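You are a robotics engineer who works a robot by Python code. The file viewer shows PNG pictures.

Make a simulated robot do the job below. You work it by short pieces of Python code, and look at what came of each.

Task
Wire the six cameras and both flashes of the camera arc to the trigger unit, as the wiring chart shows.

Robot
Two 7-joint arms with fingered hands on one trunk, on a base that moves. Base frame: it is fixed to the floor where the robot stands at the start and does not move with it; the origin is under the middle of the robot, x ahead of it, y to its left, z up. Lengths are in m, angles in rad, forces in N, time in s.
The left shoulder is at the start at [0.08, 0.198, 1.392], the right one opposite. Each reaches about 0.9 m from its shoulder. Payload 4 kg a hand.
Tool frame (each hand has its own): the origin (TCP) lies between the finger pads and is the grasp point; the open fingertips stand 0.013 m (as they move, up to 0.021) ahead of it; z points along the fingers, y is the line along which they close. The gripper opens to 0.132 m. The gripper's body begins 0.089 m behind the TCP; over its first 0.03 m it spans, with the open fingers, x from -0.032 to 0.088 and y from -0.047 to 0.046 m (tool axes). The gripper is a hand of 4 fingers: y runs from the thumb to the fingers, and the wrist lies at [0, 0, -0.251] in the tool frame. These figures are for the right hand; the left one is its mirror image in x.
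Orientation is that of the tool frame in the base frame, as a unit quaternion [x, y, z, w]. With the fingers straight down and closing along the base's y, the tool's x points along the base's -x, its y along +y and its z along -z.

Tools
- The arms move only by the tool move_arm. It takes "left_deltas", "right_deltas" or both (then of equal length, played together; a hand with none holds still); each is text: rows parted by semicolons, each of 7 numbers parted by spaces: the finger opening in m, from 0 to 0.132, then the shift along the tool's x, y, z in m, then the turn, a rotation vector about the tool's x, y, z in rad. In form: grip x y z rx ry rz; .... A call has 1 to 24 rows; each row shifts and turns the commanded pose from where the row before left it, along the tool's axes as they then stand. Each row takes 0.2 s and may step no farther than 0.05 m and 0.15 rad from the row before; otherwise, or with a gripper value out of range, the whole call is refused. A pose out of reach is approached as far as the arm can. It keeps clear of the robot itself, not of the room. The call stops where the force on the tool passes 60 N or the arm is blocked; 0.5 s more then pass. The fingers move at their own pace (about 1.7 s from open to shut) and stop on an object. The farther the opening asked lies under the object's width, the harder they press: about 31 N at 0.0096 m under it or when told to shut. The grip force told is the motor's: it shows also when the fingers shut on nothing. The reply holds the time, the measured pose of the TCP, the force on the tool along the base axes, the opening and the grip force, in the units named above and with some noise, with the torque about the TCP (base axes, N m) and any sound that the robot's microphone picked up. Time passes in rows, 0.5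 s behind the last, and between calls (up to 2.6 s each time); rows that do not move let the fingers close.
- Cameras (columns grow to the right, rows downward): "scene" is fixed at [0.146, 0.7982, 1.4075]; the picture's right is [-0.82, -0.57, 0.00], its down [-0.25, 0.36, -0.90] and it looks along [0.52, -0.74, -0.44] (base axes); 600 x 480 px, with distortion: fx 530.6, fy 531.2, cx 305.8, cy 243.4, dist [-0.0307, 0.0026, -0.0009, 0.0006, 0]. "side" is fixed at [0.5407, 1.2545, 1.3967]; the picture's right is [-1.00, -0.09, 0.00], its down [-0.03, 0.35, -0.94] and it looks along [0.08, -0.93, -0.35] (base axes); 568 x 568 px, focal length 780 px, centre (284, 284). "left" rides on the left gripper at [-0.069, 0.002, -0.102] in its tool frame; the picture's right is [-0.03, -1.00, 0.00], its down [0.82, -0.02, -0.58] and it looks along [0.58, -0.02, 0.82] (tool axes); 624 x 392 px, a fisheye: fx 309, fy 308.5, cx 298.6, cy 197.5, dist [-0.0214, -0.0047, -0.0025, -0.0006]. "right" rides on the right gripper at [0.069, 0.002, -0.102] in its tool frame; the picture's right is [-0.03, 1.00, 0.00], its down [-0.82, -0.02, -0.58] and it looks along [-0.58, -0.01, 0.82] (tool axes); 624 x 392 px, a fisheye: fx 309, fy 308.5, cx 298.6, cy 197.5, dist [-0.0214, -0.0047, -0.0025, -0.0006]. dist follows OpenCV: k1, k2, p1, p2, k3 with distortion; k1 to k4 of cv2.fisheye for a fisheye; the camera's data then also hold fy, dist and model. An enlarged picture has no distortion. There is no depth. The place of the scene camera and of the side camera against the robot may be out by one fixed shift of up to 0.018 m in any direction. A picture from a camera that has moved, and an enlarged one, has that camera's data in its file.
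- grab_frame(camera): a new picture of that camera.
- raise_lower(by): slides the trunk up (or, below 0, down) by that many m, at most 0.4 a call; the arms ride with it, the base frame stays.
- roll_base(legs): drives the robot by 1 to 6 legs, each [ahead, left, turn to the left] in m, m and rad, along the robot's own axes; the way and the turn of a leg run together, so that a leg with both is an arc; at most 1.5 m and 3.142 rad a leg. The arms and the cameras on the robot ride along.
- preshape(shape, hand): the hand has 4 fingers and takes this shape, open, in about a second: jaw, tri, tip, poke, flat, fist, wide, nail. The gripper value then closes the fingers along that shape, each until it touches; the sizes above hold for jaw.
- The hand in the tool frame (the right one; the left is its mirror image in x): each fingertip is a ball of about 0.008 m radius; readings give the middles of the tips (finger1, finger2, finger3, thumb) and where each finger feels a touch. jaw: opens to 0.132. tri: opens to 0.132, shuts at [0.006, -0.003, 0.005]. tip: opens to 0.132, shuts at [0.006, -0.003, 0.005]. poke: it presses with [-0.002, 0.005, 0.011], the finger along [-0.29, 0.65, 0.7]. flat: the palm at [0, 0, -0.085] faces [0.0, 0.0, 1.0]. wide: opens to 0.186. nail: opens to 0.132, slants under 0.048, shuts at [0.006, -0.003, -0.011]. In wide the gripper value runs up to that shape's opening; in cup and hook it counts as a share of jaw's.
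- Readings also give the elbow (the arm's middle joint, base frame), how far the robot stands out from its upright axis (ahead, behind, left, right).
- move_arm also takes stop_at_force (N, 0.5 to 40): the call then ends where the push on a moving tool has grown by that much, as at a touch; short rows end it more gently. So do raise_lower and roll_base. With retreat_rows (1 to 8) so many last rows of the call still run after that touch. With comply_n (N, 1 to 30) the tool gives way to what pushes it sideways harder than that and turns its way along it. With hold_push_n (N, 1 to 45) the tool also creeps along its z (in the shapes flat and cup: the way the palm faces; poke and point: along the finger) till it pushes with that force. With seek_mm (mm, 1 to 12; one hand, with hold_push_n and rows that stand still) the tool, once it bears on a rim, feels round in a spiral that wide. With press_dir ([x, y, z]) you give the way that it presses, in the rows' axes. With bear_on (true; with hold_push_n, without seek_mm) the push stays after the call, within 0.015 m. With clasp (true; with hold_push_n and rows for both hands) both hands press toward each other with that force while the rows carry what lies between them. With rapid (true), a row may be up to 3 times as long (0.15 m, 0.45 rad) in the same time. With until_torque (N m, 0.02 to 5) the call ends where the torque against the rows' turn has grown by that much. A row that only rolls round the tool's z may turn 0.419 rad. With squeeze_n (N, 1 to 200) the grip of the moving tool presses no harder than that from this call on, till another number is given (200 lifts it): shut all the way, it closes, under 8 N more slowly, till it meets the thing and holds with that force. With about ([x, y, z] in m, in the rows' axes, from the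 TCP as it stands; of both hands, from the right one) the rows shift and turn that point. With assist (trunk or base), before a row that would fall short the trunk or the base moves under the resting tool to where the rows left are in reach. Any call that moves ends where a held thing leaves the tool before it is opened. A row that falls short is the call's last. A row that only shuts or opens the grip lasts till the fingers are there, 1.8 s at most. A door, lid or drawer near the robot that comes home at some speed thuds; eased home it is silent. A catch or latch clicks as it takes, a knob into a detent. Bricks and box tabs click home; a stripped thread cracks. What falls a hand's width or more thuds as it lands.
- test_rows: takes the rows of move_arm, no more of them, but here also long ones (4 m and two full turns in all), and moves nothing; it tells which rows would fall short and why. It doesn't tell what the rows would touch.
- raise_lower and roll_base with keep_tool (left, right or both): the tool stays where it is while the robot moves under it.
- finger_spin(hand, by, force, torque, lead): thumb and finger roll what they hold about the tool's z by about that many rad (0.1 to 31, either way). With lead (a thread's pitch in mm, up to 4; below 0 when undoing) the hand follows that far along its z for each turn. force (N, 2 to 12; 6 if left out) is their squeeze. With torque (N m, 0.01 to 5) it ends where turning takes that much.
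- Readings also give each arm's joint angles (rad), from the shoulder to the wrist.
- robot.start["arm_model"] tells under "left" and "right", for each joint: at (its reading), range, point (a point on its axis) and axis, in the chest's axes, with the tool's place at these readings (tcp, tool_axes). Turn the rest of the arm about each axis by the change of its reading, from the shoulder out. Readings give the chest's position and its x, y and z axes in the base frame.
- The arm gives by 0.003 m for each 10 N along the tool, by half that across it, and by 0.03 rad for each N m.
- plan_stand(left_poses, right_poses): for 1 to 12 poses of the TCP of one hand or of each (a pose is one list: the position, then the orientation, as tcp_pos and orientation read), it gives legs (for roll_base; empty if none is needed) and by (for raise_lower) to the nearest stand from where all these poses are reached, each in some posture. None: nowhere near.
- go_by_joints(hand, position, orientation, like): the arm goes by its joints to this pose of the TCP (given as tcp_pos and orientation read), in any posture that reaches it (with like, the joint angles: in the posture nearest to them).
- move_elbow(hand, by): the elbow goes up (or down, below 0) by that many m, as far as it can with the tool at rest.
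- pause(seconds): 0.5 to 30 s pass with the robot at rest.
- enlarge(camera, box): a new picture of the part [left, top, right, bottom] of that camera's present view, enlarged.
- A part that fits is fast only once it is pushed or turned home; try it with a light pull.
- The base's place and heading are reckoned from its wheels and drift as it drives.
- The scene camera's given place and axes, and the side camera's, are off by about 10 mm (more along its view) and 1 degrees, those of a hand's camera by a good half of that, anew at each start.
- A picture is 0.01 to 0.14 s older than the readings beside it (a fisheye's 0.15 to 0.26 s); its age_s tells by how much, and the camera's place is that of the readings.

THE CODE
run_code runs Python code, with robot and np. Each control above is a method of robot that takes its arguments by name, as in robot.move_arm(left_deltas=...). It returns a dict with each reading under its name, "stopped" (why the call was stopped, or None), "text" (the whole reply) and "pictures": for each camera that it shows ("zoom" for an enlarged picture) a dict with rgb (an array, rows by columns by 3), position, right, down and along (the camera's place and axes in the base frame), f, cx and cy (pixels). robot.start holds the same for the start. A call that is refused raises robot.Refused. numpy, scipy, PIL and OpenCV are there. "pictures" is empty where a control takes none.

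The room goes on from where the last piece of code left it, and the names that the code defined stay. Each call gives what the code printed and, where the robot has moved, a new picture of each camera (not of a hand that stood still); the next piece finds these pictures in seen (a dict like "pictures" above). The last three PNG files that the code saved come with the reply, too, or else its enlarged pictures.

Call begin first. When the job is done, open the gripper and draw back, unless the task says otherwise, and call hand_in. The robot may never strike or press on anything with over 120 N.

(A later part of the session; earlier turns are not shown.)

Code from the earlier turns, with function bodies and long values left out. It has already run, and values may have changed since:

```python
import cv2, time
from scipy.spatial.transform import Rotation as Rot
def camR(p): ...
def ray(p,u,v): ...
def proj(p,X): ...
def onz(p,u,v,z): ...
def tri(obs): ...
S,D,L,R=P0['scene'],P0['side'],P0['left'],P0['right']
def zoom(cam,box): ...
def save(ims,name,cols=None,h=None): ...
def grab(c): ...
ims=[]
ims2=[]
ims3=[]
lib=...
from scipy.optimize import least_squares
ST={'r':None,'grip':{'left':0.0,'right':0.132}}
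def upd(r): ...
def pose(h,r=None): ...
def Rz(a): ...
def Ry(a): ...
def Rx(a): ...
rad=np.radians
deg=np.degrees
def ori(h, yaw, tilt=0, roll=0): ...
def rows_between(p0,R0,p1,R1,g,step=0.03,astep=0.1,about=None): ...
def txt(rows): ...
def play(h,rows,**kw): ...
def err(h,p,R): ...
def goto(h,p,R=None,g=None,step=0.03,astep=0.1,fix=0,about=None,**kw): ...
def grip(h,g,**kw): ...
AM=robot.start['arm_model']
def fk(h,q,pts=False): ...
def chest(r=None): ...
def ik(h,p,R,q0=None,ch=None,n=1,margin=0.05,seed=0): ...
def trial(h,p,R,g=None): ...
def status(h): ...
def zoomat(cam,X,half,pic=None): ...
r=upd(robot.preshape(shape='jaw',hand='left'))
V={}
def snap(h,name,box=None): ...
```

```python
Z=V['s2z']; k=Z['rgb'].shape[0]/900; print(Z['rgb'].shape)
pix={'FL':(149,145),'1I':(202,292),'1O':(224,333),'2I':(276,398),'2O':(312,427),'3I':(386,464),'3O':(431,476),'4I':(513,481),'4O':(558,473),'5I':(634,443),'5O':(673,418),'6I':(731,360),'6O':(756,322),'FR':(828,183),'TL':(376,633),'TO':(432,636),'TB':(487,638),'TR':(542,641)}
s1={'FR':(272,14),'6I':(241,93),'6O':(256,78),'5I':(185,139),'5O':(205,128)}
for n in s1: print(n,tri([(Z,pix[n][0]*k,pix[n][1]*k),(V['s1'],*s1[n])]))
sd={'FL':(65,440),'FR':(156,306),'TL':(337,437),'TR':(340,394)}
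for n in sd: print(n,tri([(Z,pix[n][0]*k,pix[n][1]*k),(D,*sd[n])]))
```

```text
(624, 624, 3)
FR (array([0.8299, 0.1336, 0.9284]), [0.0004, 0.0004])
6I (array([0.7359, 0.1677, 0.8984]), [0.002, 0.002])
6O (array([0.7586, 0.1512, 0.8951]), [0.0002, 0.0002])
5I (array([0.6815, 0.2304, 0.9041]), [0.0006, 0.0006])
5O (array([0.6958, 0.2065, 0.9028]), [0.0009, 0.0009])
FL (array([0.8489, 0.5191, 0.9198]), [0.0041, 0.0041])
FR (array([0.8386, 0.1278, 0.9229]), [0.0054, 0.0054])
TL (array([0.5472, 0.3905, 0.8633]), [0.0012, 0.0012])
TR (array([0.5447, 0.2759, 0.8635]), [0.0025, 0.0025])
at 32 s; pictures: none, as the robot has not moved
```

```python
SK={n:onz(Z,pix[n][0]*k,pix[n][1]*k,{'F':0.926,'T':0.862}.get(n[0],0.901)) for n in pix}
for n in SK: print(n,SK[n])
goto('left',[0.62,0.33,0.99],ori('left',0,35)); status('left'); p=snap('left','s3')
rr=robot.enlarge(camera='left',box=[250,150,354,254]); print(rr.keys()); print({a:b for a,b in rr['pictures']['zoom'].items() if a!='rgb'}); print({a:b for a,b in p.items() if a!='rgb'})
ims=[zoomat('left',(SK[a]+SK[b])/2,52,p) for a,b in [('3I','3O'),('4I','4O'),('TL','TO'),('TB','TR')]]
save(ims,'a.png',cols=2)
```

```text
FL [0.8406 0.5141 0.926 ]
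1I [0.7671 0.4955 0.901 ]
1O [0.7426 0.4818 0.901 ]
2I [0.7038 0.4496 0.901 ]
2O [0.6865 0.4274 0.901 ]
3I [0.6648 0.3819 0.901 ]
3O [0.658  0.3542 0.901 ]
4I [0.6559 0.3037 0.901 ]
4O [0.6614 0.276  0.901 ]
5I [0.6809 0.2293 0.901 ]
5O [0.6968 0.2054 0.901 ]
6I [0.7335 0.17   0.901 ]
6O [0.7574 0.1549 0.901 ]
FR [0.8308 0.1319 0.926 ]
TL [0.5454 0.3904 0.862 ]
TO [0.5439 0.3516 0.862 ]
TB [0.543  0.3133 0.862 ]
TR [0.5415 0.2748 0.862 ]
left p [0.6186, 0.3308, 0.9901] q [0.326, -0.066, 0.719, 1.319, 2.829, 1.662, -2.377] F [-0.7, 0.1, -1.7] w 0.1311 0.1 elbow [0.1919, 0.2376, 1.1109] chest [0.0014, 0.0, 1.3899]
dict_keys(['stopped', 'text', '5.85 times; it has an f, cx and cy of its own', 'pictures'])
{'position': array([0.618 , 0.3331, 1.1129]), 'right': array([ 0.0188, -0.9997,  0.0143]), 'down': array([-0.9998, -0.0187,  0.0057]), 'along': array([-0.0054, -0.0144, -0.9999]), 'f': 1809.1, 'cx': 290.8, 'cy': 284.3, 'age_s': 0.188}
{'position': array([0.618 , 0.3331, 1.1129]), 'right': array([ 0.0188, -0.9997,  0.0143]), 'down': array([-0.9998, -0.0187,  0.0057]), 'along': array([-0.0054, -0.0144, -0.9999]), 'f': 309.0, 'cx': 298.6, 'cy': 197.5, 'fy': 308.5, 'dist': array([-0.0214, -0.0047, -0.0025, -0.0006]), 'model': 'fisheye', 'age_s': 0.188}
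at 34 s; pictures: scene, left, side, a.png
```

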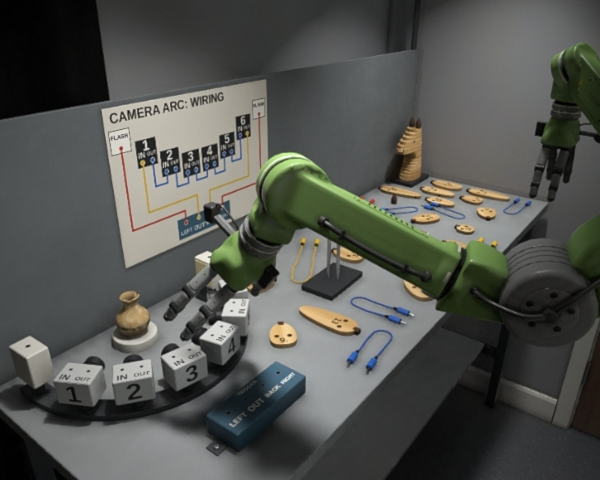

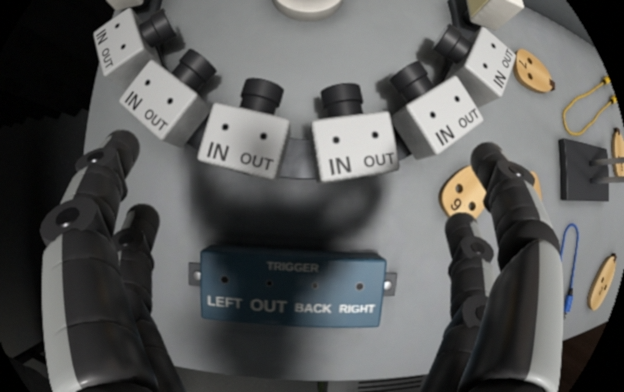

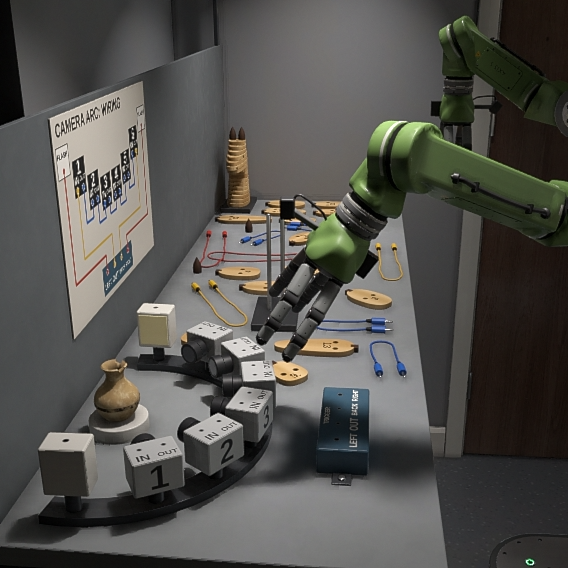

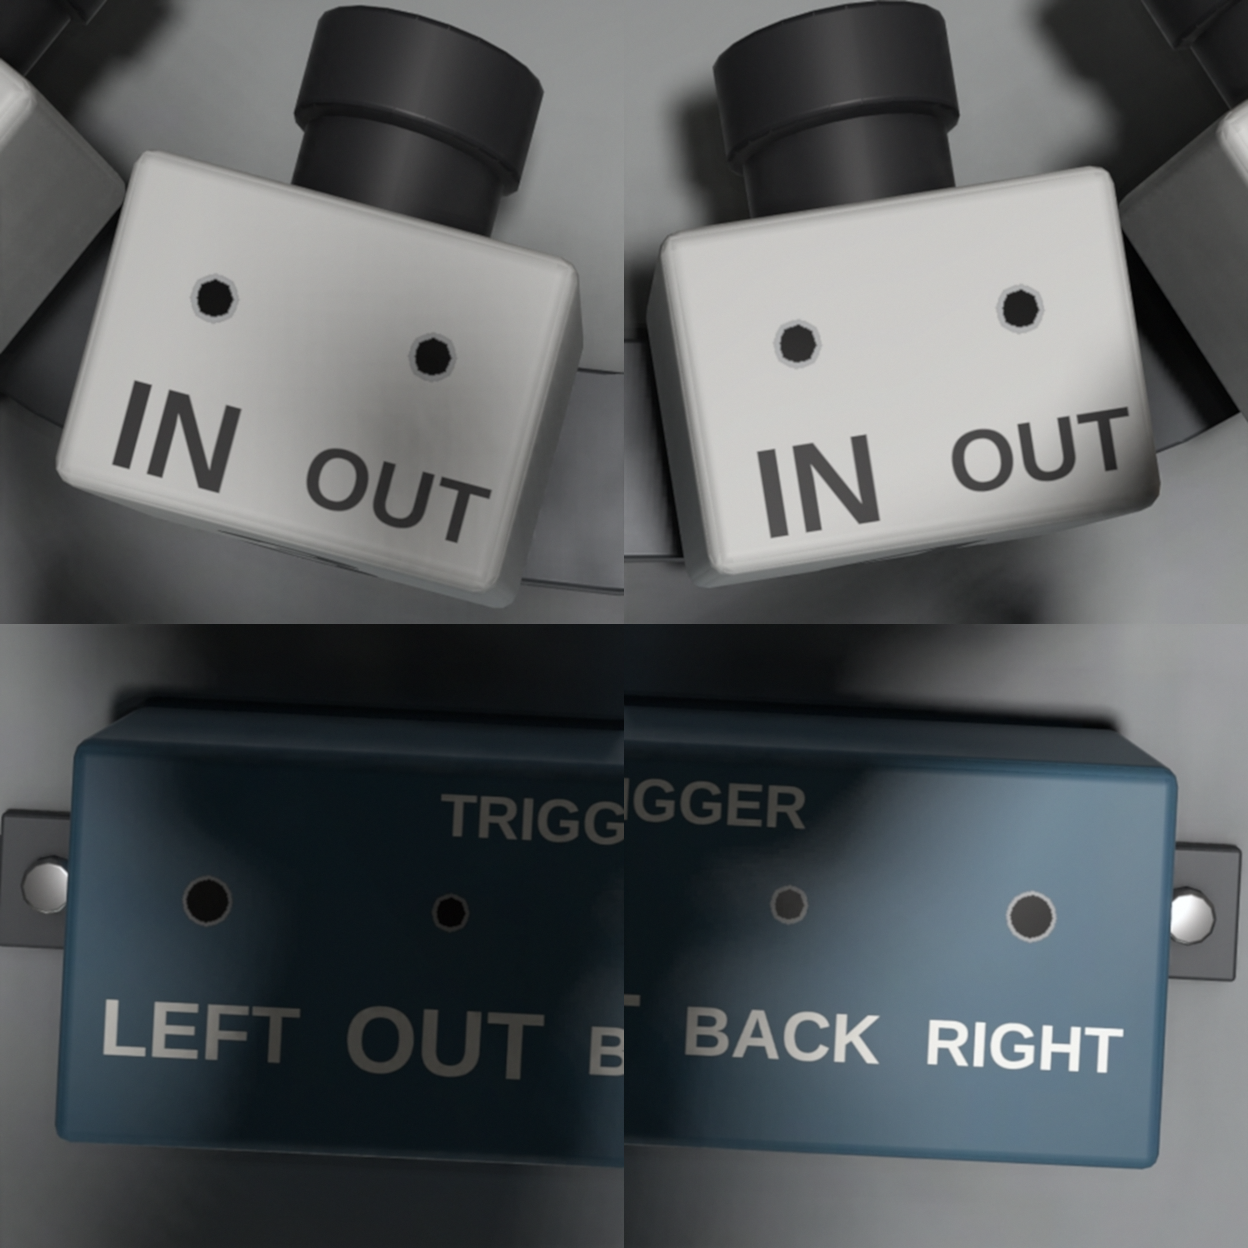

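```python
lib2=r'''
def blob(z,X,dia,tol=0.006,dbg=False):
    u,v=proj(z,X); c=(X-z['position'])@camR(z); s=z['f']/c[2]
    # expected ellipse
    ang=np.linspace(0,2*np.pi,24,endpoint=False); ring=proj(z,X+dia/2*np.stack([np.cos(ang),np.sin(ang),0*ang],1))
    A=cv2.contourArea(ring.astype(np.float32)); r=dia/2*s
    g=cv2.GaussianBlur(z['rgb'].astype(np.float32).mean(2),(0,0),1.0)
    kk=int(r*3.0)|1
    bg=cv2.morphologyEx(g,cv2.MORPH_CLOSE,cv2.getStructuringElement(cv2.MORPH_ELLIPSE,(kk,kk)))
    best=None
    for th in [0.6,0.7,0.8]:
        m=(g<th*bg).astype(np.uint8)
        n,lab,st,cen=cv2.connectedComponentsWithStats(m)
        for i in range(1,n):
            d=np.hypot(*(cen[i]-[u,v]))/s
            if d>tol or not 0.6*A<st[i,4]<1.6*A: continue
            ys,xs=np.nonzero(lab==i); C=np.cov(np.stack([xs,ys])); fill=st[i,4]/(4*np.pi*np.sqrt(max(np.linalg.det(C),1e-9)))
            C0=np.cov(ring.T)/2; ev=np.linalg.eigvals(np.linalg.solve(C0,C)).real
            if fill<0.95 or ev.max()/ev.min()>1.8: continue
            if best is None or d<best[0]: best=(d,cen[i],st[i,4]/A)
        if best: break
    return best
def dia(n): return 0.0065 if n in('FL','FR','TL','TR') else 0.0046
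def sight(cam,names,pic=None,tol=0.006,pts=None,corr=None):
    p=pic or grab(cam); out={}; H,W=p['rgb'].shape[:2]; pts=pts or SK
    for n in names:
        X=pts[n]; pc=corr(p) if corr else p; u,v=proj(pc,X)
        if not(25<u<W-25 and 15<v<H-15): continue
        if p.get('model')=='fisheye' and np.hypot(u-p['cx'],v-p['cy'])>240: continue
        z=zoomat(cam,X,50,pc); zc=corr(z) if corr else z
        b=blob(zc,X,dia(n),tol)
        if b: out[n]=camR(z).T@ray(z,*b[1])[1]
    return {'cam':cam,'pos':np.array(p['position']),'R':camR(p),'obs':out}
'''
exec(lib2)
OB=[]
t0=time.time()
OB.append(sight('left',SK)); print(OB[-1]['obs'].keys(),time.time()-t0)
for p,y,t,ro in [([0.70,0.42,1.02],0,35,0),([0.72,0.25,1.02],0,35,0),([0.66,0.30,1.03],-45,35,0),([0.72,0.33,1.04],0,10,0),([0.60,0.35,1.03],0,55,0),([0.66,0.38,1.03],40,35,0)]:
    R_=ori('left',y,t,ro); tr=trial('left',p,R_)
    if not tr.startswith('every'): print(p,y,t,tr); continue
    goto('left',p,R_); robot.pause(seconds=0.5); status('left')
    OB.append(sight('left',SK)); print(OB[-1]['obs'].keys())
save([np.zeros((10,10,3))],'a.png')
```

```text
dict_keys(['1O', '2I', '2O', '3I', '3O', '4I', '4O', '5I', '5O', '6I', 'TL', 'TO', 'TB', 'TR']) 29.604126691818237
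STOPPED stopped in row 4 (right hand): the arm was blocked (arm near the robot's body); the commanded pose is now the measured one
off target left [0.0811 0.0032]
left p [0.6469, 0.361, 1.0034] q [0.372, 0.086, 0.682, 1.189, 2.859, 1.655, -2.419] F [0.0, 1.0, 0.3] w 0.131 0.1 elbow [0.2269, 0.2534, 1.1266] chest [0.0008, -0.0003, 1.391]
dict_keys(['1I', '1O', '2I', '2O', '3I', '3O', '4I', '4O', '5I', '6I', 'TL', 'TO', 'TB', 'TR'])
left p [0.7206, 0.2502, 1.0182] q [0.11, 0.281, 0.607, 1.042, 2.74, 1.58, -2.143] F [-0.4, -0.2, -0.6] w 0.131 0.0 elbow [0.2816, 0.2154, 1.1535] chest [0.0024, 0.0004, 1.3906]
dict_keys(['1O', '3O', '4I', '5I', '5O', '6I', '6O', 'FR', 'TO', 'TB', 'TR'])
[0.66, 0.3, 1.03] -45 35 left hand would fall short: row 1 (row 1: joint 5 at its end (1 is at the shoulder); short by 0.05 m and 0.489 rad; another posture of the arm reaches the last pose; with assist the robot looks for a place from which the rows are in reach)
left fingertips at the last pose, as now bent (base frame): [[0.726, 0.34, 1.037], [0.705, 0.361, 1.016], [0.6, 0.257, 1.016], [0.62, 0.236, 1.037]]
left p [0.7199, 0.3308, 1.0388] q [0.225, 0.885, 0.401, 0.454, 2.574, 1.908, -2.41] F [-0.1, -0.1, 1.2] w 0.131 0.0 elbow [0.3758, 0.2663, 1.2711] chest [0.0034, 0.0001, 1.391]
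dict_keys(['1I', '1O', '2I', '2O', '3I', '3O', '4I', '4O', '5I', '5O', '6I', '6O', 'TL', 'TO', 'TB', 'TR'])
[0.6, 0.35, 1.03] 0 55 left hand would fall short: row 1 (row 1: joint 5 at its end (1 is at the shoulder); short by 0.037 m and 0.227 rad; another posture of the arm reaches the last pose; with assist the robot looks for a place from which the rows are in reach)
left fingertips at the last pose, as now bent (base frame): [[0.615, 0.423, 1.045], [0.594, 0.423, 1.015], [0.595, 0.275, 1.014], [0.615, 0.275, 1.044]]
left p [0.6599, 0.3797, 1.0337] q [0.187, 0.182, 0.695, 1.122, 2.313, 1.749, -1.649] F [-0.3, 0.2, 0.2] w 0.131 0.1 elbow [0.2584, 0.2331, 1.1459] chest [0.0033, -0.0006, 1.3918]
dict_keys(['1I', '1O', '2I', '2O', '3I', '3O', '4I', '4O', '5I', 'TL', 'TO', 'TB', 'TR'])
at 44 s; pictures: scene, left, side, a.png
```

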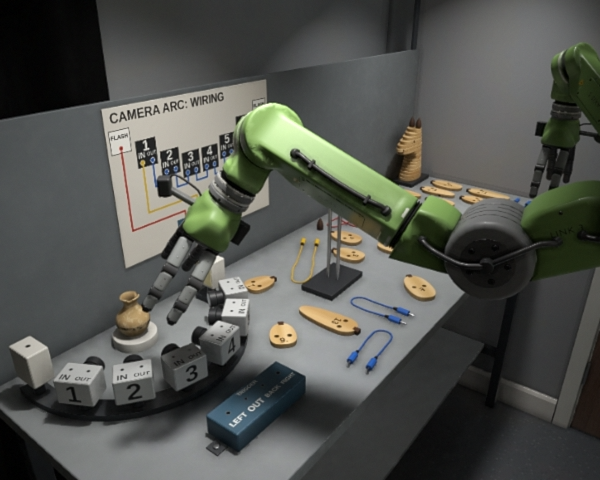

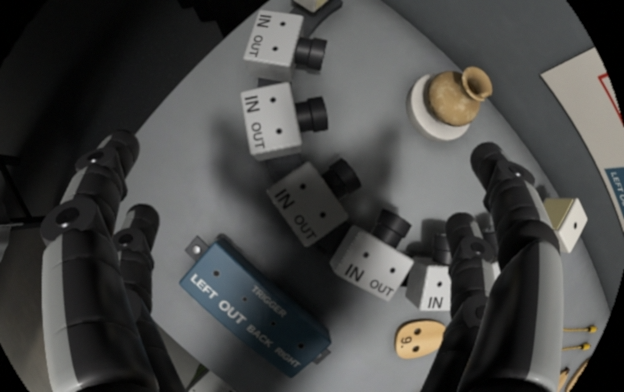

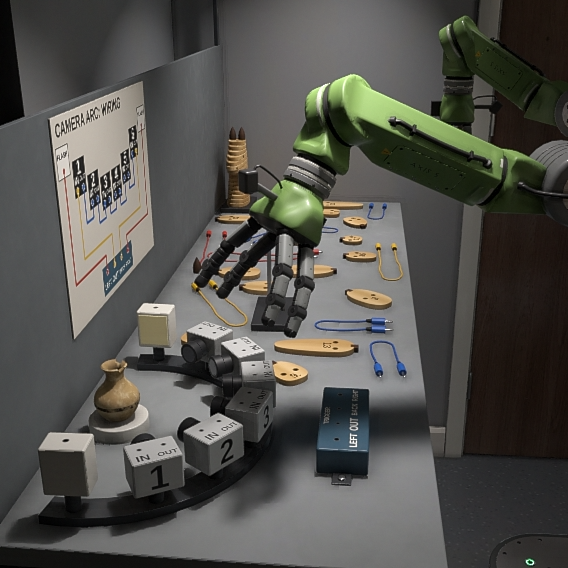

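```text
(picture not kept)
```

```python
status('right'); print(ST['r']['text'])
def BA(OB,pts0,cams,fixpts=False,prior=(0.006,0.01)):
    names=sorted({n for o in OB for n in o['obs']}); idx={n:i for i,n in enumerate(names)}
    def un(x):
        C={c:x[6*i:6*i+6] for i,c in enumerate(cams)}; return C,x[6*len(cams):].reshape(-1,3)
    def f(x):
        C,P=un(x); res=[]
        for o in OB:
            c=C[o['cam']]; pos=o['pos']+o['R']@c[:3]; R=o['R']@Rot.from_rotvec(c[3:]).as_matrix()
            w=1 if o['cam'] in('left','right') else 1
            for n,d in o['obs'].items():
                v=R.T@(P[idx[n]]-pos); res+=list(w*np.cross(d,v)/0.0004)
        for c in cams: res+=list(C[c][:3]/(prior[0] if c in('left','right') else 0.02))+list(C[c][3:]/(prior[1] if c in('left','right') else 0.02))
        for n in names: res+=list((P[idx[n]]-pts0[n])/(1e-5 if fixpts else 0.05))
        return np.array(res)
    x0=np.r_[np.zeros(6*len(cams)),np.array([pts0[n] for n in names]).ravel()]
    s=least_squares(f,x0,loss='soft_l1',f_scale=2); C,P=un(s.x)
    i=0
    for o in OB:
        m=3*len(o['obs']); rr=s.fun[i:i+m].reshape(-1,3)*0.4; i+=m
        if m: print(o['cam'],len(o['obs']),'rms mm',np.sqrt((rr**2).sum(1).mean()).round(2),'max',np.linalg.norm(rr,axis=1).max().round(2))
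    sd=np.sqrt(np.diag(np.linalg.inv(s.jac.T@s.jac)))
    for i,c in enumerate(cams): print(c,C[c],'sd',sd[6*i:6*i+6])
    return C,{n:P[idx[n]] for n in names}
C,P=BA(OB,SK,['left'])
for n in P: print(n,P[n])
for h,p,y,t in [('left',[0.66,0.38,1.03],40,35),('left',[0.66,0.38,0.95],0,0),('left',[0.66,0.38,0.95],90,30),('left',[0.66,0.38,0.95],-90,-30),('right',[0.6,-0.3,1.05],0,35)]:
    print(h,p,y,t)
    for e,q in ik(h,p,ori(h,y,t),n=8):
        if e<1e-3: print('   ',q.round(2))
```

```text
right p [0.3215, -0.4206, 1.0271] q [0.749, -0.684, 1.491, 1.244, 1.887, 2.819, -0.435] F [0.3, -0.1, 0.9] w 0.1319 0.1 elbow [0.1117, -0.2263, 1.1696] chest [0.0033, -0.0006, 1.3918]
t: 43.6
left_tcp_pos: [0.6599, 0.3797, 1.0337]
left_orientation: [-0.324, 0.897, 0.105, 0.282]
left_wrist_force: [-0.3, 0.2, 0.2]
left_moment: [-0.01, 0.0, 0.0]
left_gripper_width: 0.131
left_finger_force: 0.1
left_shape: jaw
left_fingertips: [[-0.018, 0.0745, 0.0047], [0.0179, 0.0741, 0.0052], [0.019, -0.0737, 0.0062], [-0.0189, -0.074, 0.0051]]
left_joint angles: [0.187, 0.182, 0.695, 1.122, 2.313, 1.749, -1.649]
left_elbow: [0.2584, 0.2331, 1.1459]
right_tcp_pos: [0.3215, -0.4206, 1.0271]
right_orientation: [-0.001, 1.0, 0.0, -0.001]
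right_wrist_force: [0.3, -0.1, 0.9]
right_moment: [-0.02, 0.03, -0.02]
right_gripper_width: 0.1319
right_finger_force: 0.1
right_shape: jaw
right_fingertips: [[0.0177, 0.0732, 0.0055], [-0.0178, 0.0732, 0.005], [-0.0184, -0.0746, 0.0044], [0.0174, -0.0732, 0.0055]]
right_joint angles: [0.749, -0.684, 1.491, 1.244, 1.887, 2.819, -0.435]
right_elbow: [0.1117, -0.2263, 1.1696]
left joints allow a turn about the tool's z of: [1.396, -4.712]
trunk travel left (down, up): [-0.8, 0.04]
robot x, y, heading: [0.0023, -0.0003, 0.0]
stands out: [0.734, 0.275, 0.461, 0.503]
chest position: [0.0033, -0.0006, 1.3918]
chest axes: [[1.0, 0.0, -0.0018], [0.0, 1.0, 0.0001], [0.0018, -0.0001, 1.0]]
stops so far: 1
left 14 rms mm 0.17 max 0.29
left 14 rms mm 0.3 max 0.47
left 11 rms mm 0.19 max 0.5
left 16 rms mm 0.17 max 0.37
left 13 rms mm 0.43 max 0.64
left [-0.0002 -0.0029  0.0067  0.0022 -0.0097 -0.0049] sd [0.0005 0.0009 0.0005 0.0037 0.0016 0.0013]
1I [0.7689 0.4971 0.8989]
1O [0.744  0.4833 0.8996]
2I [0.7065 0.4514 0.8993]
2O [0.6893 0.4292 0.8992]
3I [0.6679 0.3844 0.8992]
3O [0.6612 0.3571 0.8993]
4I [0.6599 0.3077 0.8995]
4O [0.6649 0.2801 0.8993]
5I [0.6838 0.2345 0.8995]
5O [0.6996 0.2114 0.8993]
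6I [0.7354 0.1774 0.899 ]
6O [0.7591 0.1632 0.8999]
FR [0.8313 0.1392 0.9223]
TB [0.5467 0.3166 0.8573]
TL [0.5487 0.3927 0.8572]
TO [0.5477 0.3547 0.8572]
TR [0.5458 0.2787 0.8574]
left [0.66, 0.38, 1.03] 40 35
    [ 0.19  0.19  0.68  1.11  2.32  1.73 -1.63]
    [ 0.19  0.13  0.83  0.98  2.34  1.68 -1.6 ]
left [0.66, 0.38, 0.95] 0 0
    [ 0.3   0.97  0.14  0.41  2.56  1.84 -2.45]
    [ 0.3   0.96  0.23  0.28  2.59  1.77 -2.42]
left [0.66, 0.38, 0.95] 90 30
    [ 0.1   0.79  0.18  0.59  2.04  1.83 -0.65]
    [ 0.1   0.75  0.35  0.4   2.07  1.76 -0.59]
    [ 0.1   0.75  0.45  0.25 -0.01 -1.7  -2.65]
left [0.66, 0.38, 0.95] -90 -30
    [0.1  0.82 0.07 0.68 2.03 1.85 2.47]
    [ 0.1   0.75  0.44  0.25 -0.01 -1.7   0.5 ]
right [0.6, -0.3, 1.05] 0 35
    [ 0.27 -0.31  1.19  1.16  2.77  1.73 -2.34]
    [ 0.27 -0.13  0.83  1.45  2.69  1.89 -2.4 ]
at 44 s; pictures: none, as the robot has not moved
```

```python
CAL={'left':C['left']}
SK.update(P)
def cor(p,cam):
    c=CAL.get(cam,np.zeros(6)); R=camR(p); q=dict(p); q['position']=np.array(p['position'])+R@c[:3]; R2=R@Rot.from_rotvec(c[3:]).as_matrix()
    q['right'],q['down'],q['along']=R2.T; return q
def look(cam): return cor(grab(cam),cam)
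def zat(cam,X,half=52,pic=None):
    return cor(zoomat(cam,X,half,pic or look(cam)),cam)
goto('left',[0.56,0.2,1.05],ori('left',70,35))
goto('left',[0.47,0.15,0.93],ori('left',90,35)); robot.pause(seconds=0.5); status('left')
p=look('left'); V['b1']=p
V['b1z']=zat('left',[0.46,0.14,0.83],70,p)
save([V['b1z']],'a.png',h=1000)
```

```text
left p [0.4692, 0.1481, 0.9294] q [-0.459, -0.045, 0.724, 1.075, 1.471, 2.609, -0.794] F [0.2, 1.0, 0.7] w 0.131 0.1 elbow [0.1925, 0.1409, 1.1136] chest [0.0007, 0.0003, 1.3909]
at 48 s; pictures: scene, left, side, a.png
```

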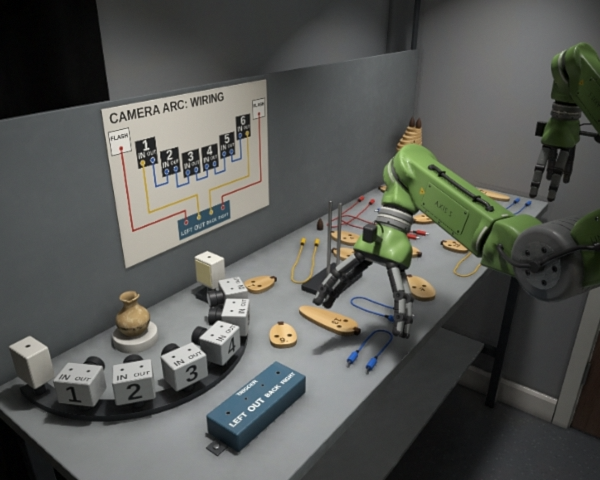

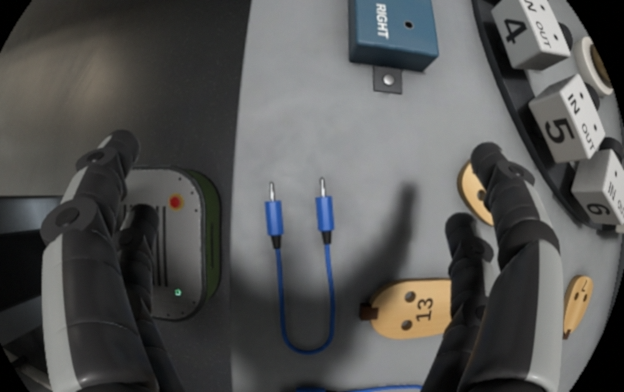

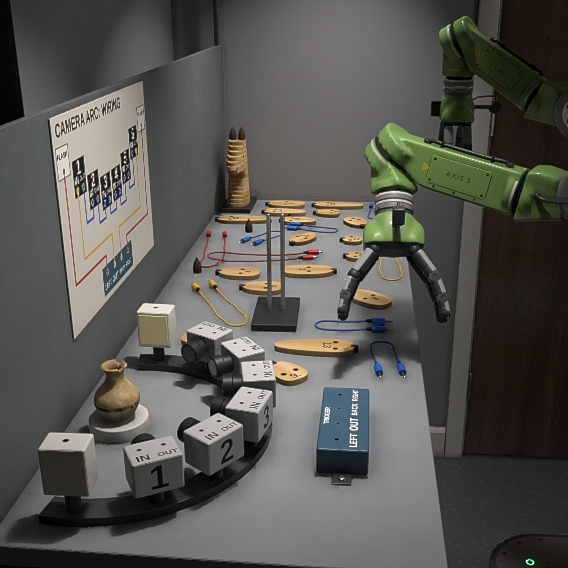

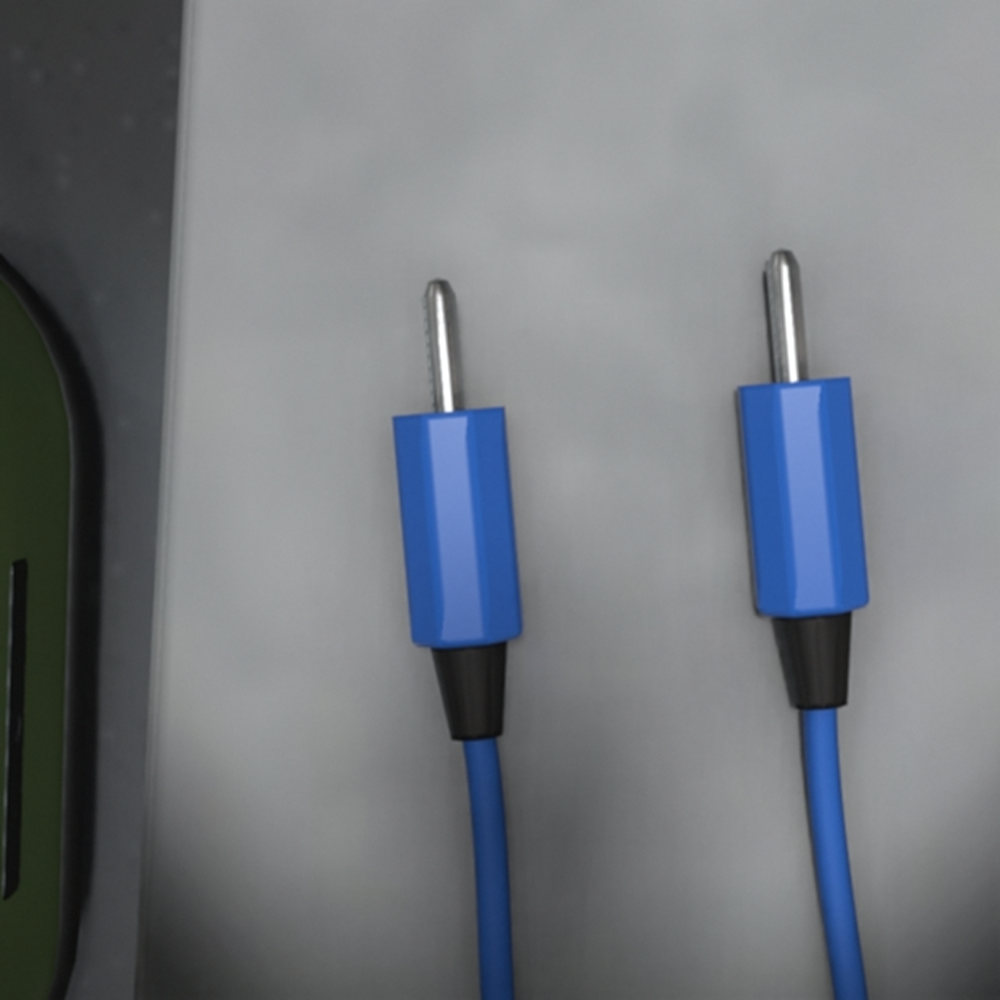

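```python
z=V['b1z']; k=624/1000
f=lambda u,v,h=0.8235:onz(z,u*k,v*k,h)
for pts in [[(437,279),(448,412),(467,643),(477,740)],[(781,249),(794,382),(812,612),(819,708)]]:
    X=np.array([f(*q) for q in pts]); print(X,np.linalg.norm(np.diff(X,axis=0),axis=1))
print(np.linalg.norm(f(393,417)-f(504,408)))
X=np.array([onz(V['b1'],u,v,0.82) for u,v in [(277,249),(280,280),(283,320),(288,343),(298,351),(310,352),(324,347),(332,333),(332,290),(327,244)]]); print('cable',np.linalg.norm(np.diff(X,axis=0),axis=1).sum())
print('edge',onz(V['b1'],240,100,0.818),onz(V['b1'],230,300,0.818))
SK['FL']=np.array([0.843,0.515,0.9223])
CEN=np.array([0.845,0.327,0])
for h in ['left','right']:
  for n,y in [('1I',-50),('3O',-10),('6I',30),('TL',0),('FL',-10)]:
    R_=ori(h,y,90); p=SK[n]+[0,0,0.032]
    print(h,n)
    seenq=[]
    for e,q in ik(h,p,R_,n=8):
        key=(np.sign(q[5]),np.sign(q[4]))
        if e<1e-3 and key not in seenq: seenq.append(key); print('   ',q.round(2))
```

```text
[[0.4517 0.1616 0.8235]
 [0.4532 0.1476 0.8235]
 [0.4558 0.1231 0.8235]
 [0.4571 0.1128 0.8235]] [0.0142 0.0246 0.0104]
[[0.4881 0.1657 0.8235]
 [0.4899 0.1516 0.8235]
 [0.4924 0.1272 0.8235]
 [0.4934 0.117  0.8235]] [0.0142 0.0245 0.0102]
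0.011816103534724783
cable 0.19883921544392685
edge [0.4245 0.2253 0.818 ] [0.4199 0.0693 0.818 ]
left 1I
left 3O
    [ 0.54  0.17  0.21  0.79  2.24 -0.93 -0.32]
left 6I
left TL
    [ 0.72 -0.11  0.23  0.97  2.31 -0.98 -0.4 ]
    [ 0.72 -0.25  0.97  0.08 -1.23  1.17  1.86]
left FL
right 1I
right 3O
right 6I
right TL
right FL
at 48 s; pictures: none, as the robot has not moved
```

```python
lib3=r'''
AX={h:np.array(AM[h]['axis'])/np.linalg.norm(AM[h]['axis'],axis=1)[:,None] for h in AM}
PT={h:np.array(AM[h]['point']) for h in AM}; AT={h:np.array(AM[h]['at']) for h in AM}; RG={h:np.array(AM[h]['range']) for h in AM}
def _K(a): return np.array([[0,-a[2],a[1]],[a[2],0,-a[0]],[-a[1],a[0],0]])
KK={h:np.array([_K(a) for a in AX[h]]) for h in AM}; KK2={h:KK[h]@KK[h] for h in AM}
def _orth(M):
    u,s,vt=np.linalg.svd(M); return u@vt
TA={h:_orth(np.array(AM[h]['tool_axes']).T) for h in AM}; TP={h:np.array(AM[h]['tcp']) for h in AM}
def fkj(h,q):
    d=q-AT[h]; Rs=np.eye(3)+np.sin(d)[:,None,None]*KK[h]+(1-np.cos(d))[:,None,None]*KK2[h]
    R=np.eye(3); t=np.zeros(3); P=np.zeros((7,3)); A=np.zeros((7,3))
    for i in range(7):
        pt=PT[h][i]; P[i]=R@pt+t; A[i]=R@AX[h][i]; R=R@Rs[i]; t=P[i]-R@pt
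    p=R@TP[h]+t
    return p,R@TA[h],P,A
def logR(M):
    v=np.array([M[2,1]-M[1,2],M[0,2]-M[2,0],M[1,0]-M[0,1]])/2; s=np.linalg.norm(v); c=(np.trace(M)-1)/2
    if s<1e-6: return v if c>0 else Rot.from_matrix(M).as_rotvec()
    return v/s*np.arctan2(s,c)
def ik1(h,pl,Rl,q,margin=0.06,it=40,center=0.0):
    lo=RG[h][:,0]+margin; hi=RG[h][:,1]-margin; q=np.clip(np.array(q,float),lo,hi); mid=(lo+hi)/2
    for k in range(it):
        p,R,P,A=fkj(h,q); e=np.r_[pl-p,0.3*logR(Rl@R.T)]; ne=np.linalg.norm(e)
        if ne<2e-4 and (center==0 or k>8): break
        J=np.vstack([np.cross(A,p-P).T,0.3*A.T]); w=np.ones(7)
        for _ in range(3):
            Jw=J*w; Ji=Jw.T@np.linalg.inv(Jw@Jw.T+(1e-5+0.02*ne**2)*np.eye(6)); dq=Ji@e
            if center and k<8:
                g=-center*((q-mid)/(hi-mid))**3*w; dq=dq+g-Ji@(Jw@g)
            bad=((q<=lo+1e-9)&(dq<0))|((q>=hi-1e-9)&(dq>0))
            if not bad.any(): break
            w[bad]=0
        m=np.abs(dq).max(); q=np.clip(q+dq*min(1,0.5/max(m,1e-9)),lo,hi)
    return ne,q
def stand(x,y,th,z): return np.array([x,y,z]),Rz(th)
def sols(h,p,R,ch=None,n=10,margin=0.06):
    cp,cR=ch or chest(); pl=cR.T@(np.array(p)-cp); Rl=cR.T@R; rng=np.random.default_rng(1); out=[]
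    d=pl-0.251*Rl[:,2]-PT[h][1]
    if np.linalg.norm(d)>0.67: return out
    for k in range(n):
        q0=np.r_[np.arctan2(d[1],d[0])*(1 if h=='left' else -1),0.1,0.6,1.1,rng.uniform(-2.5,2.5),(1 if k%2 else -1)*rng.uniform(0.7,2.2),rng.uniform(-2.5,2.5)]
        e,q=ik1(h,pl,Rl,q0,margin,center=0.3)
        if e<5e-4 and all(np.abs(q[4:]-o[4:]).max()>0.8 for o in out): out.append(q)
    return out
def marg(h,q): return np.minimum(q-RG[h][:,0],RG[h][:,1]-q).min()
'''
exec(lib3)
t0=time.time()
for h,chs in [('left',[(0.05,0.1,0,1.2)]),('right',[(0.05,0.5,0,1.2)])]:
 for c in chs:
  for n,y in [('1I',-50),('1I',-20),('3O',-10),('6I',30),('6I',55),('TL',0),('FL',-10),('FR',10)]:
    R_=ori(h,y,90); p=SK[n]+[0,0,0.032]
    print(h,n,y,[q.round(2).tolist() for q in sols(h,p,R_,stand(*c))])
print(time.time()-t0)
```

```text
left 1I -50 []
left 1I -20 [[0.61, 0.17, 0.85, 0.51, 1.9, -1.13, 0.26], [0.61, 0.17, 0.92, 0.41, -1.83, 1.13, 2.75]]
left 3O -10 [[0.34, -0.55, 0.86, 1.45, -2.06, 0.64, -2.93], [0.34, -0.79, 1.33, 1.07, 1.66, -0.6, 0.23], [0.34, -0.87, 1.5, 0.9, -1.67, 0.6, 2.92]]
left 6I 30 [[-0.56, 0.06, 0.74, 0.86, -1.17, -1.28, -2.88], [-0.56, 0.12, 0.57, 1.01, 1.28, 1.29, -0.5]]
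left 6I 55 [[-0.61, 0.74, 0.18, 0.52, -0.95, -1.92, -2.4], [-0.61, 0.76, 0.13, 0.57, 0.95, 1.92, -0.51]]
left TL 0 [[0.51, -0.89, 0.78, 1.68, 1.71, -0.59, 0.17], [0.51, -1.08, 1.12, 1.44, -1.55, 0.6, 2.79]]
left FL -10 [[0.51, 0.4, 0.69, 0.44, 1.82, -0.79, 0.15], [0.51, 0.4, 0.82, 0.24, -1.65, 0.8, 2.77]]
left FR 10 [[-0.42, 0.16, 0.99, 0.38, -1.44, -0.69, -2.9], [-0.42, 0.29, 0.5, 0.93, 1.6, 0.71, -0.43], [-0.42, 0.61, -0.21, 1.4, -1.06, -0.73, 2.94]]
right 1I -50 []
right 1I -20 [[-0.6, 0.21, 0.65, 0.75, -1.24, -1.12, -2.89], [-0.6, 0.27, 0.47, 0.92, 1.33, 1.12, -0.41]]
right 3O -10 [[-0.33, -0.86, 1.48, 0.93, -1.47, -0.58, -2.94], [-0.33, -0.46, 0.68, 1.59, 1.82, 0.64, -0.63], [-0.33, -0.25, 0.28, 1.85, -0.88, -0.68, 2.72]]
right 6I 30 [[0.57, 0.0, 0.98, 0.58, 1.93, -1.29, 0.35], [0.57, -0.01, 1.02, 0.54, -1.92, 1.29, 2.75]]
right 6I 55 [[0.62, 0.75, 0.31, 0.3, 2.19, -1.93, 0.42], [0.62, 0.76, 0.2, 0.45, -2.2, 1.93, 2.36]]
right TL 0 [[-0.48, -1.01, 0.99, 1.54, -1.53, -0.56, -2.88], [-0.48, -0.68, 0.41, 1.92, 1.59, 0.57, -0.33]]
right FL -10 [[-0.5, 0.39, 0.73, 0.4, -1.42, -0.78, -2.86], [-0.5, 0.48, 0.36, 0.81, 1.47, 0.79, -0.33]]
right FR 10 [[0.43, 0.18, 0.93, 0.44, 1.77, -0.7, 0.16], [0.43, 0.18, 1.06, 0.24, -1.63, 0.71, 2.81]]
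1.3325109481811523
at 48 s; pictures: none, as the robot has not moved
```

```python
goto('left',[0.52,0.25,1.15],ori('left',60,35))
goto('left',[0.60,0.36,1.25],ori('left',45,70)); status('left')
p,R_=np.array([0.62,0.25,1.22]),ori('left',-20,55)
ss=sols('left',p,R_); print([q.round(2).tolist() for q in ss])
def quat(R): return Rot.from_matrix(R).as_quat().tolist()
def byj(h,p,R,q):
    r=upd(robot.go_by_joints(hand=h,position=list(map(float,p)),orientation=quat(R),like=list(map(float,q))))
    if r['stopped']: print('STOPPED',r['stopped'])
    status(h); return r
q=[s for s in ss if s[5]<0][0]
try: byj('left',p,R_,q)
except robot.Refused as e: print(e)
```

```text
left p [0.6014, 0.361, 1.2496] q [-0.01, -0.209, 1.052, 1.527, 1.895, 1.62, -1.517] F [0.2, -0.9, 0.1] w 0.131 0.0 elbow [0.1957, 0.1949, 1.1429] chest [0.0025, -0.001, 1.3909]
[[0.34, -0.19, 1.21, 1.36, 1.15, -1.88, 1.71]]
left p [0.6187, 0.2497, 1.22] q [0.344, -0.211, 1.255, 1.332, 1.145, -1.873, 1.709] F [-0.4, 0.3, -0.2] w 0.131 0.0 elbow [0.2027, 0.2376, 1.1685] chest [0.0014, 0.001, 1.3874]
at 57 s; pictures: scene, left, side
```

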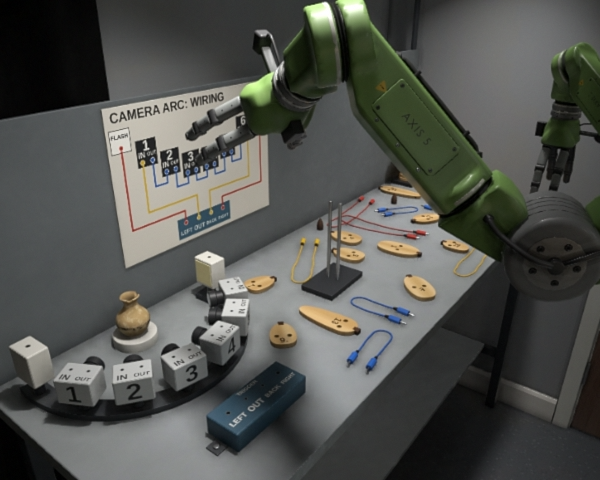

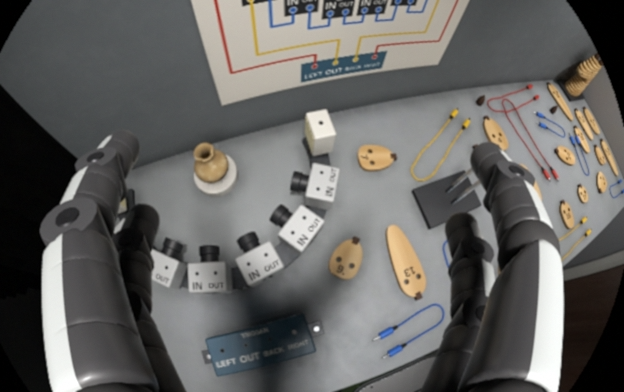

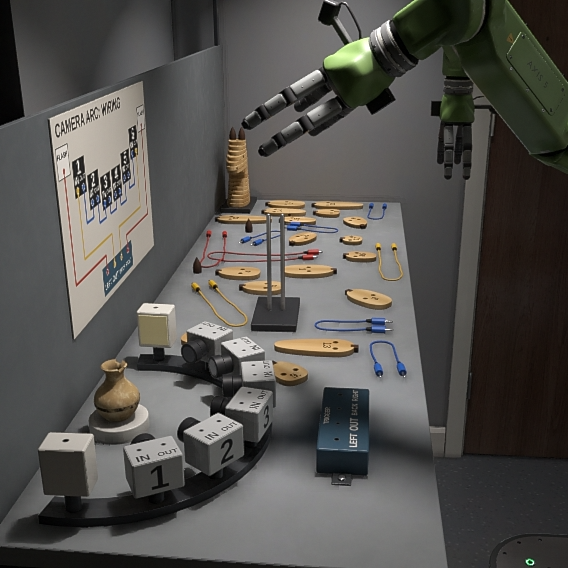

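```python
def path_rows(h,wps,g=None,step=0.03,astep=0.1,start=None):
    p0,R0=start or pose(h); g=ST['grip'][h] if g is None else g; rows=[]
    for p,R in wps:
        p=np.array(p,float); rows+=rows_between(p0,R0,p,R,g,step,astep); p0,R0=p,R
    return rows
def sim(h,wps,q=None,ch=None,start=None,verbose=False):
    cp,cR=ch or chest(); q=np.array(ST['r'][h+'_joint angles']) if q is None else q
    p0,R0=start or pose(h); worst=0; jump=0; out=[]
    for p,R in wps:
        p=np.array(p,float); rv=logR(R0.T@R); n=int(max(1,np.linalg.norm(p-p0)/0.03,np.linalg.norm(rv)/0.1))+1
        for i in range(1,n+1):
            e,q2=ik1(h,cR.T@(p0+(p-p0)*i/n-cp),cR.T@R0@Rot.from_rotvec(rv*i/n).as_matrix(),q,margin=0.03,it=20,center=0.05)
            worst=max(worst,e); jump=max(jump,np.abs(q2-q).max()); q=q2
        out.append(q); p0,R0=p,R
        if verbose: print('  ',round(e,4),q.round(2))
    return round(worst,4),round(jump,2),out
def check(h,wps):
    p0,R0=pose(h); rows=[]
    for p,R in wps:
        p=np.array(p,float); rows.append([ST['grip'][h],*(R0.T@(p-p0)),*logR(R0.T@R)]); p0,R0=p,R
    t=robot.test_rows(**{h+'_deltas':txt(rows)})['text']
    ok=t.startswith('every')
    if not ok: print(t.split('\n')[0])
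    return ok
def go(h,wps,g=None,step=0.03,astep=0.1,fix=0,**kw):
    if not check(h,wps): raise RuntimeError('path not in reach')
    r=play(h,path_rows(h,wps,g,step,astep),**kw)
    if r['stopped'] and 'stop_at_force' not in kw: raise RuntimeError(r['stopped'])
    if fix: r=goto(h,*wps[-1],fix=fix-1)
    e=err(h,np.array(wps[-1][0]),wps[-1][1])
    if not r['stopped'] and (e[0]>0.004 or e[1]>0.03): print('off target',h,np.round(e,4))
    return r
TZ=0.8175
def Hgrasp(h,front,rear,s=0.015,dz=0):
    a=front-rear; a[2]=0; a/=np.linalg.norm(a); yaw=deg(np.arctan2(-a[1],-a[0]))
    p=front-a*(s+0.018); p[2]=TZ+0.013+dz
    return p,ori(h,yaw,0),yaw
pg,Rg,yaw=Hgrasp('left',np.array([0.4532,0.1476,0.8235]),np.array([0.4558,0.1231,0.8235])); print(pg,yaw)
wps=[([0.52,0.18,1.1],ori('left',-50,20)),(pg+[0,0,0.06],Rg)]
print(sim('left',wps,verbose=True)[:2])
go('left',wps,g=0.024,fix=1); status('left'); robot.pause(seconds=0.5)
V['g1']=zat('left',[0.455,0.125,0.83],80); save([V['g1'],zat('side',[0.455,0.125,0.85],60)],'a.png')
```

```text
[0.4567 0.1148 0.8305] -83.94230420547902
   0.0 [ 0.12 -0.32  1.49  0.99  1.33 -2.54  1.74]
   0.0 [-0.22 -0.34  1.05  1.03  0.76 -2.17  1.08]
(np.float64(0.0), np.float64(0.09))
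left p [0.4582, 0.1148, 0.8914] q [-0.215, -0.278, 0.901, 1.192, 0.833, -2.286, 1.157] F [-0.3, -0.3, -0.1] w 0.0233 0.0 elbow [0.1582, 0.1807, 1.1048] chest [0.0017, -0.0002, 1.3822]
at 62 s; pictures: scene, left, side, a.png
```

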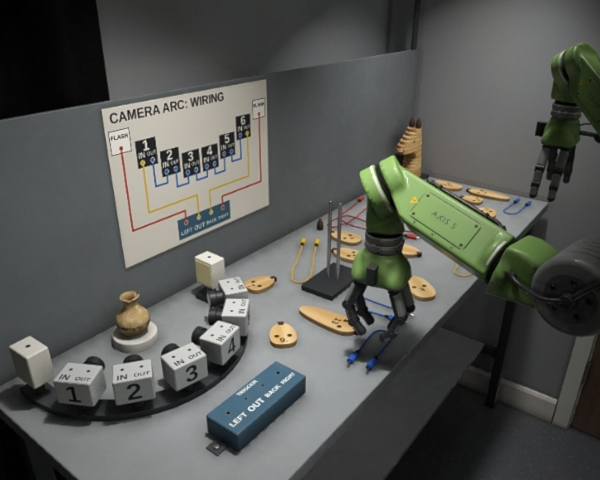

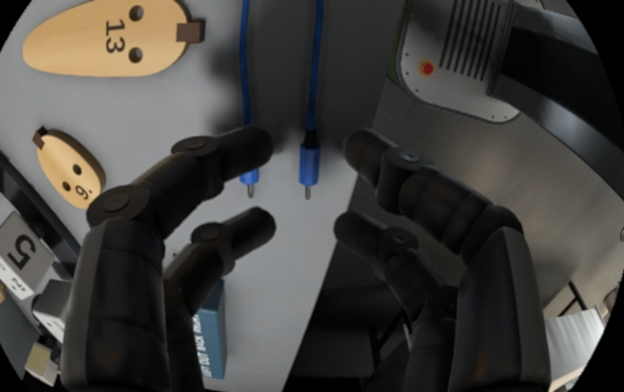

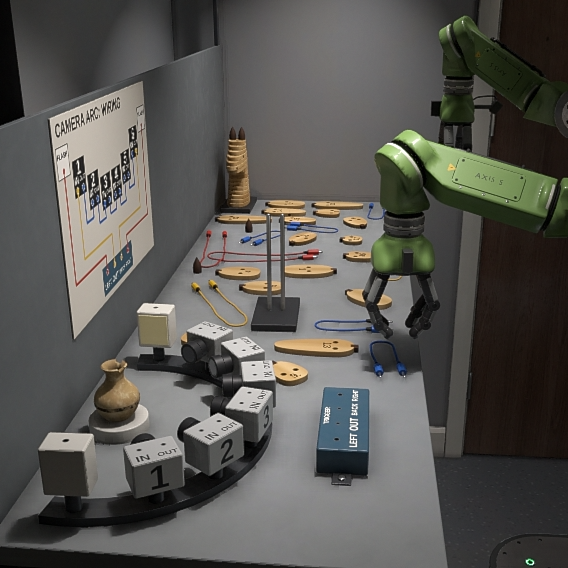

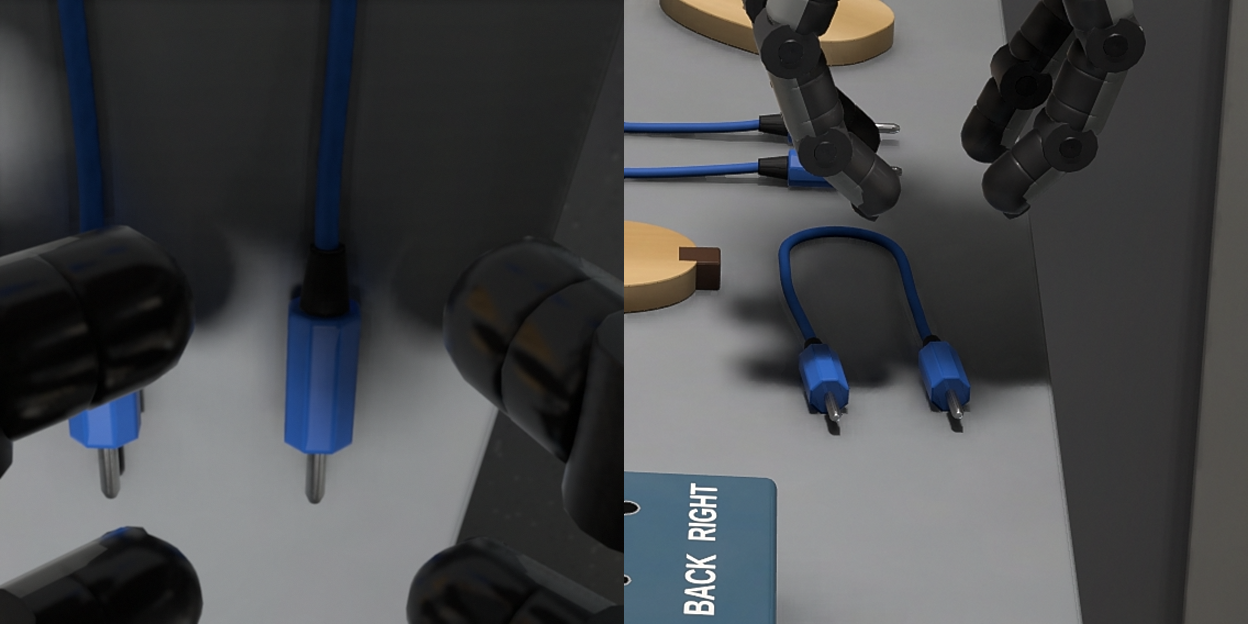

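```python
z=V['g1']
print('tip',tri([(z,315,503),(V['b1z'],437*k,279*k)]),'bootend',tri([(z,328,246),(V['b1z'],477*k,740*k)]))
print(onz(z,315,503,0.8235),onz(z,328,246,0.8235))
r=goto('left',pg+[0,0,0.012],Rg,fix=1); status('left')
r=goto('left',pg+[0,0,-0.006],Rg,step=0.002,stop_at_force=2.5); print(r['text'][:900])
V['g2']=zat('left',[0.455,0.13,0.825],60); save([V['g2'],zat('side',[0.455,0.125,0.83],47)],'a.png')
```

```text
tip (array([0.4502, 0.1615, 0.825 ]), [0.0016, 0.0016]) bootend (array([0.4556, 0.113 , 0.8252]), [0.0016, 0.0016])
[0.4483 0.1625 0.8235] [0.4538 0.1136 0.8235]
left p [0.4561, 0.1142, 0.8422] q [-0.216, -0.251, 0.798, 1.134, 0.703, -2.066, 1.018] F [0.1, 0.5, 0.5] w 0.0233 0.0 elbow [0.1541, 0.1818, 1.1001] chest [0.0022, -0.0011, 1.3842]
STOPPED stopped in row 6 (left hand): the force on the tool changed by as much as was asked; the commanded pose now lies on the row's line, as far along as the tool got
off target left [0.0112 0.0094]
t: 65.3
left_tcp_pos: [0.4568, 0.1116, 0.8352]
left_orientation: [0.666, 0.746, 0.002, 0.002]
left_wrist_force: [0.1, -0.5, -0.5]
left_moment: [0.02, -0.01, 0.02]
left_gripper_width: 0.0254
left_finger_force: 0.1
left_shape: jaw
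left_fingertips: [[-0.0173, 0.0196, 0.0044], [0.018, 0.0191, 0.005], [0.0187, -0.0205, 0.0048], [-0.0182, -0.0202, 0.0053]]
left_joint angles: [-0.222, -0.244, 0.778, 1.127, 0.677, -2.032, 1.014]
left_elbow: [0.1533, 0.18, 1.093]
right_tcp_pos: [0.3219, -0.421, 1.0267]
right_orientation: [-0.001, 1.0, 0.001, -0.001]
right_wrist_force: [0.4, 0.0, 0.0]
right_moment: [-0.03, -0.03, 0.02]
right_gripper_width: 0.1319
right_finger_force: 0.0
right_shape: jaw
right_fingertips: [[0.0177, 0.0732, 0.0055], [-0.0178, 0.0732, 0.005], [-0.0184, -0.0746, 0.0044], [0.0174, -0.0732, 0.0055]]
right_joint angles: [0.747, -0.695, 1.527, 1.22, 1.873, 2.834, -0.445]
right_elbow: [0.1
at 65 s; pictures: scene, left, side, a.png
```

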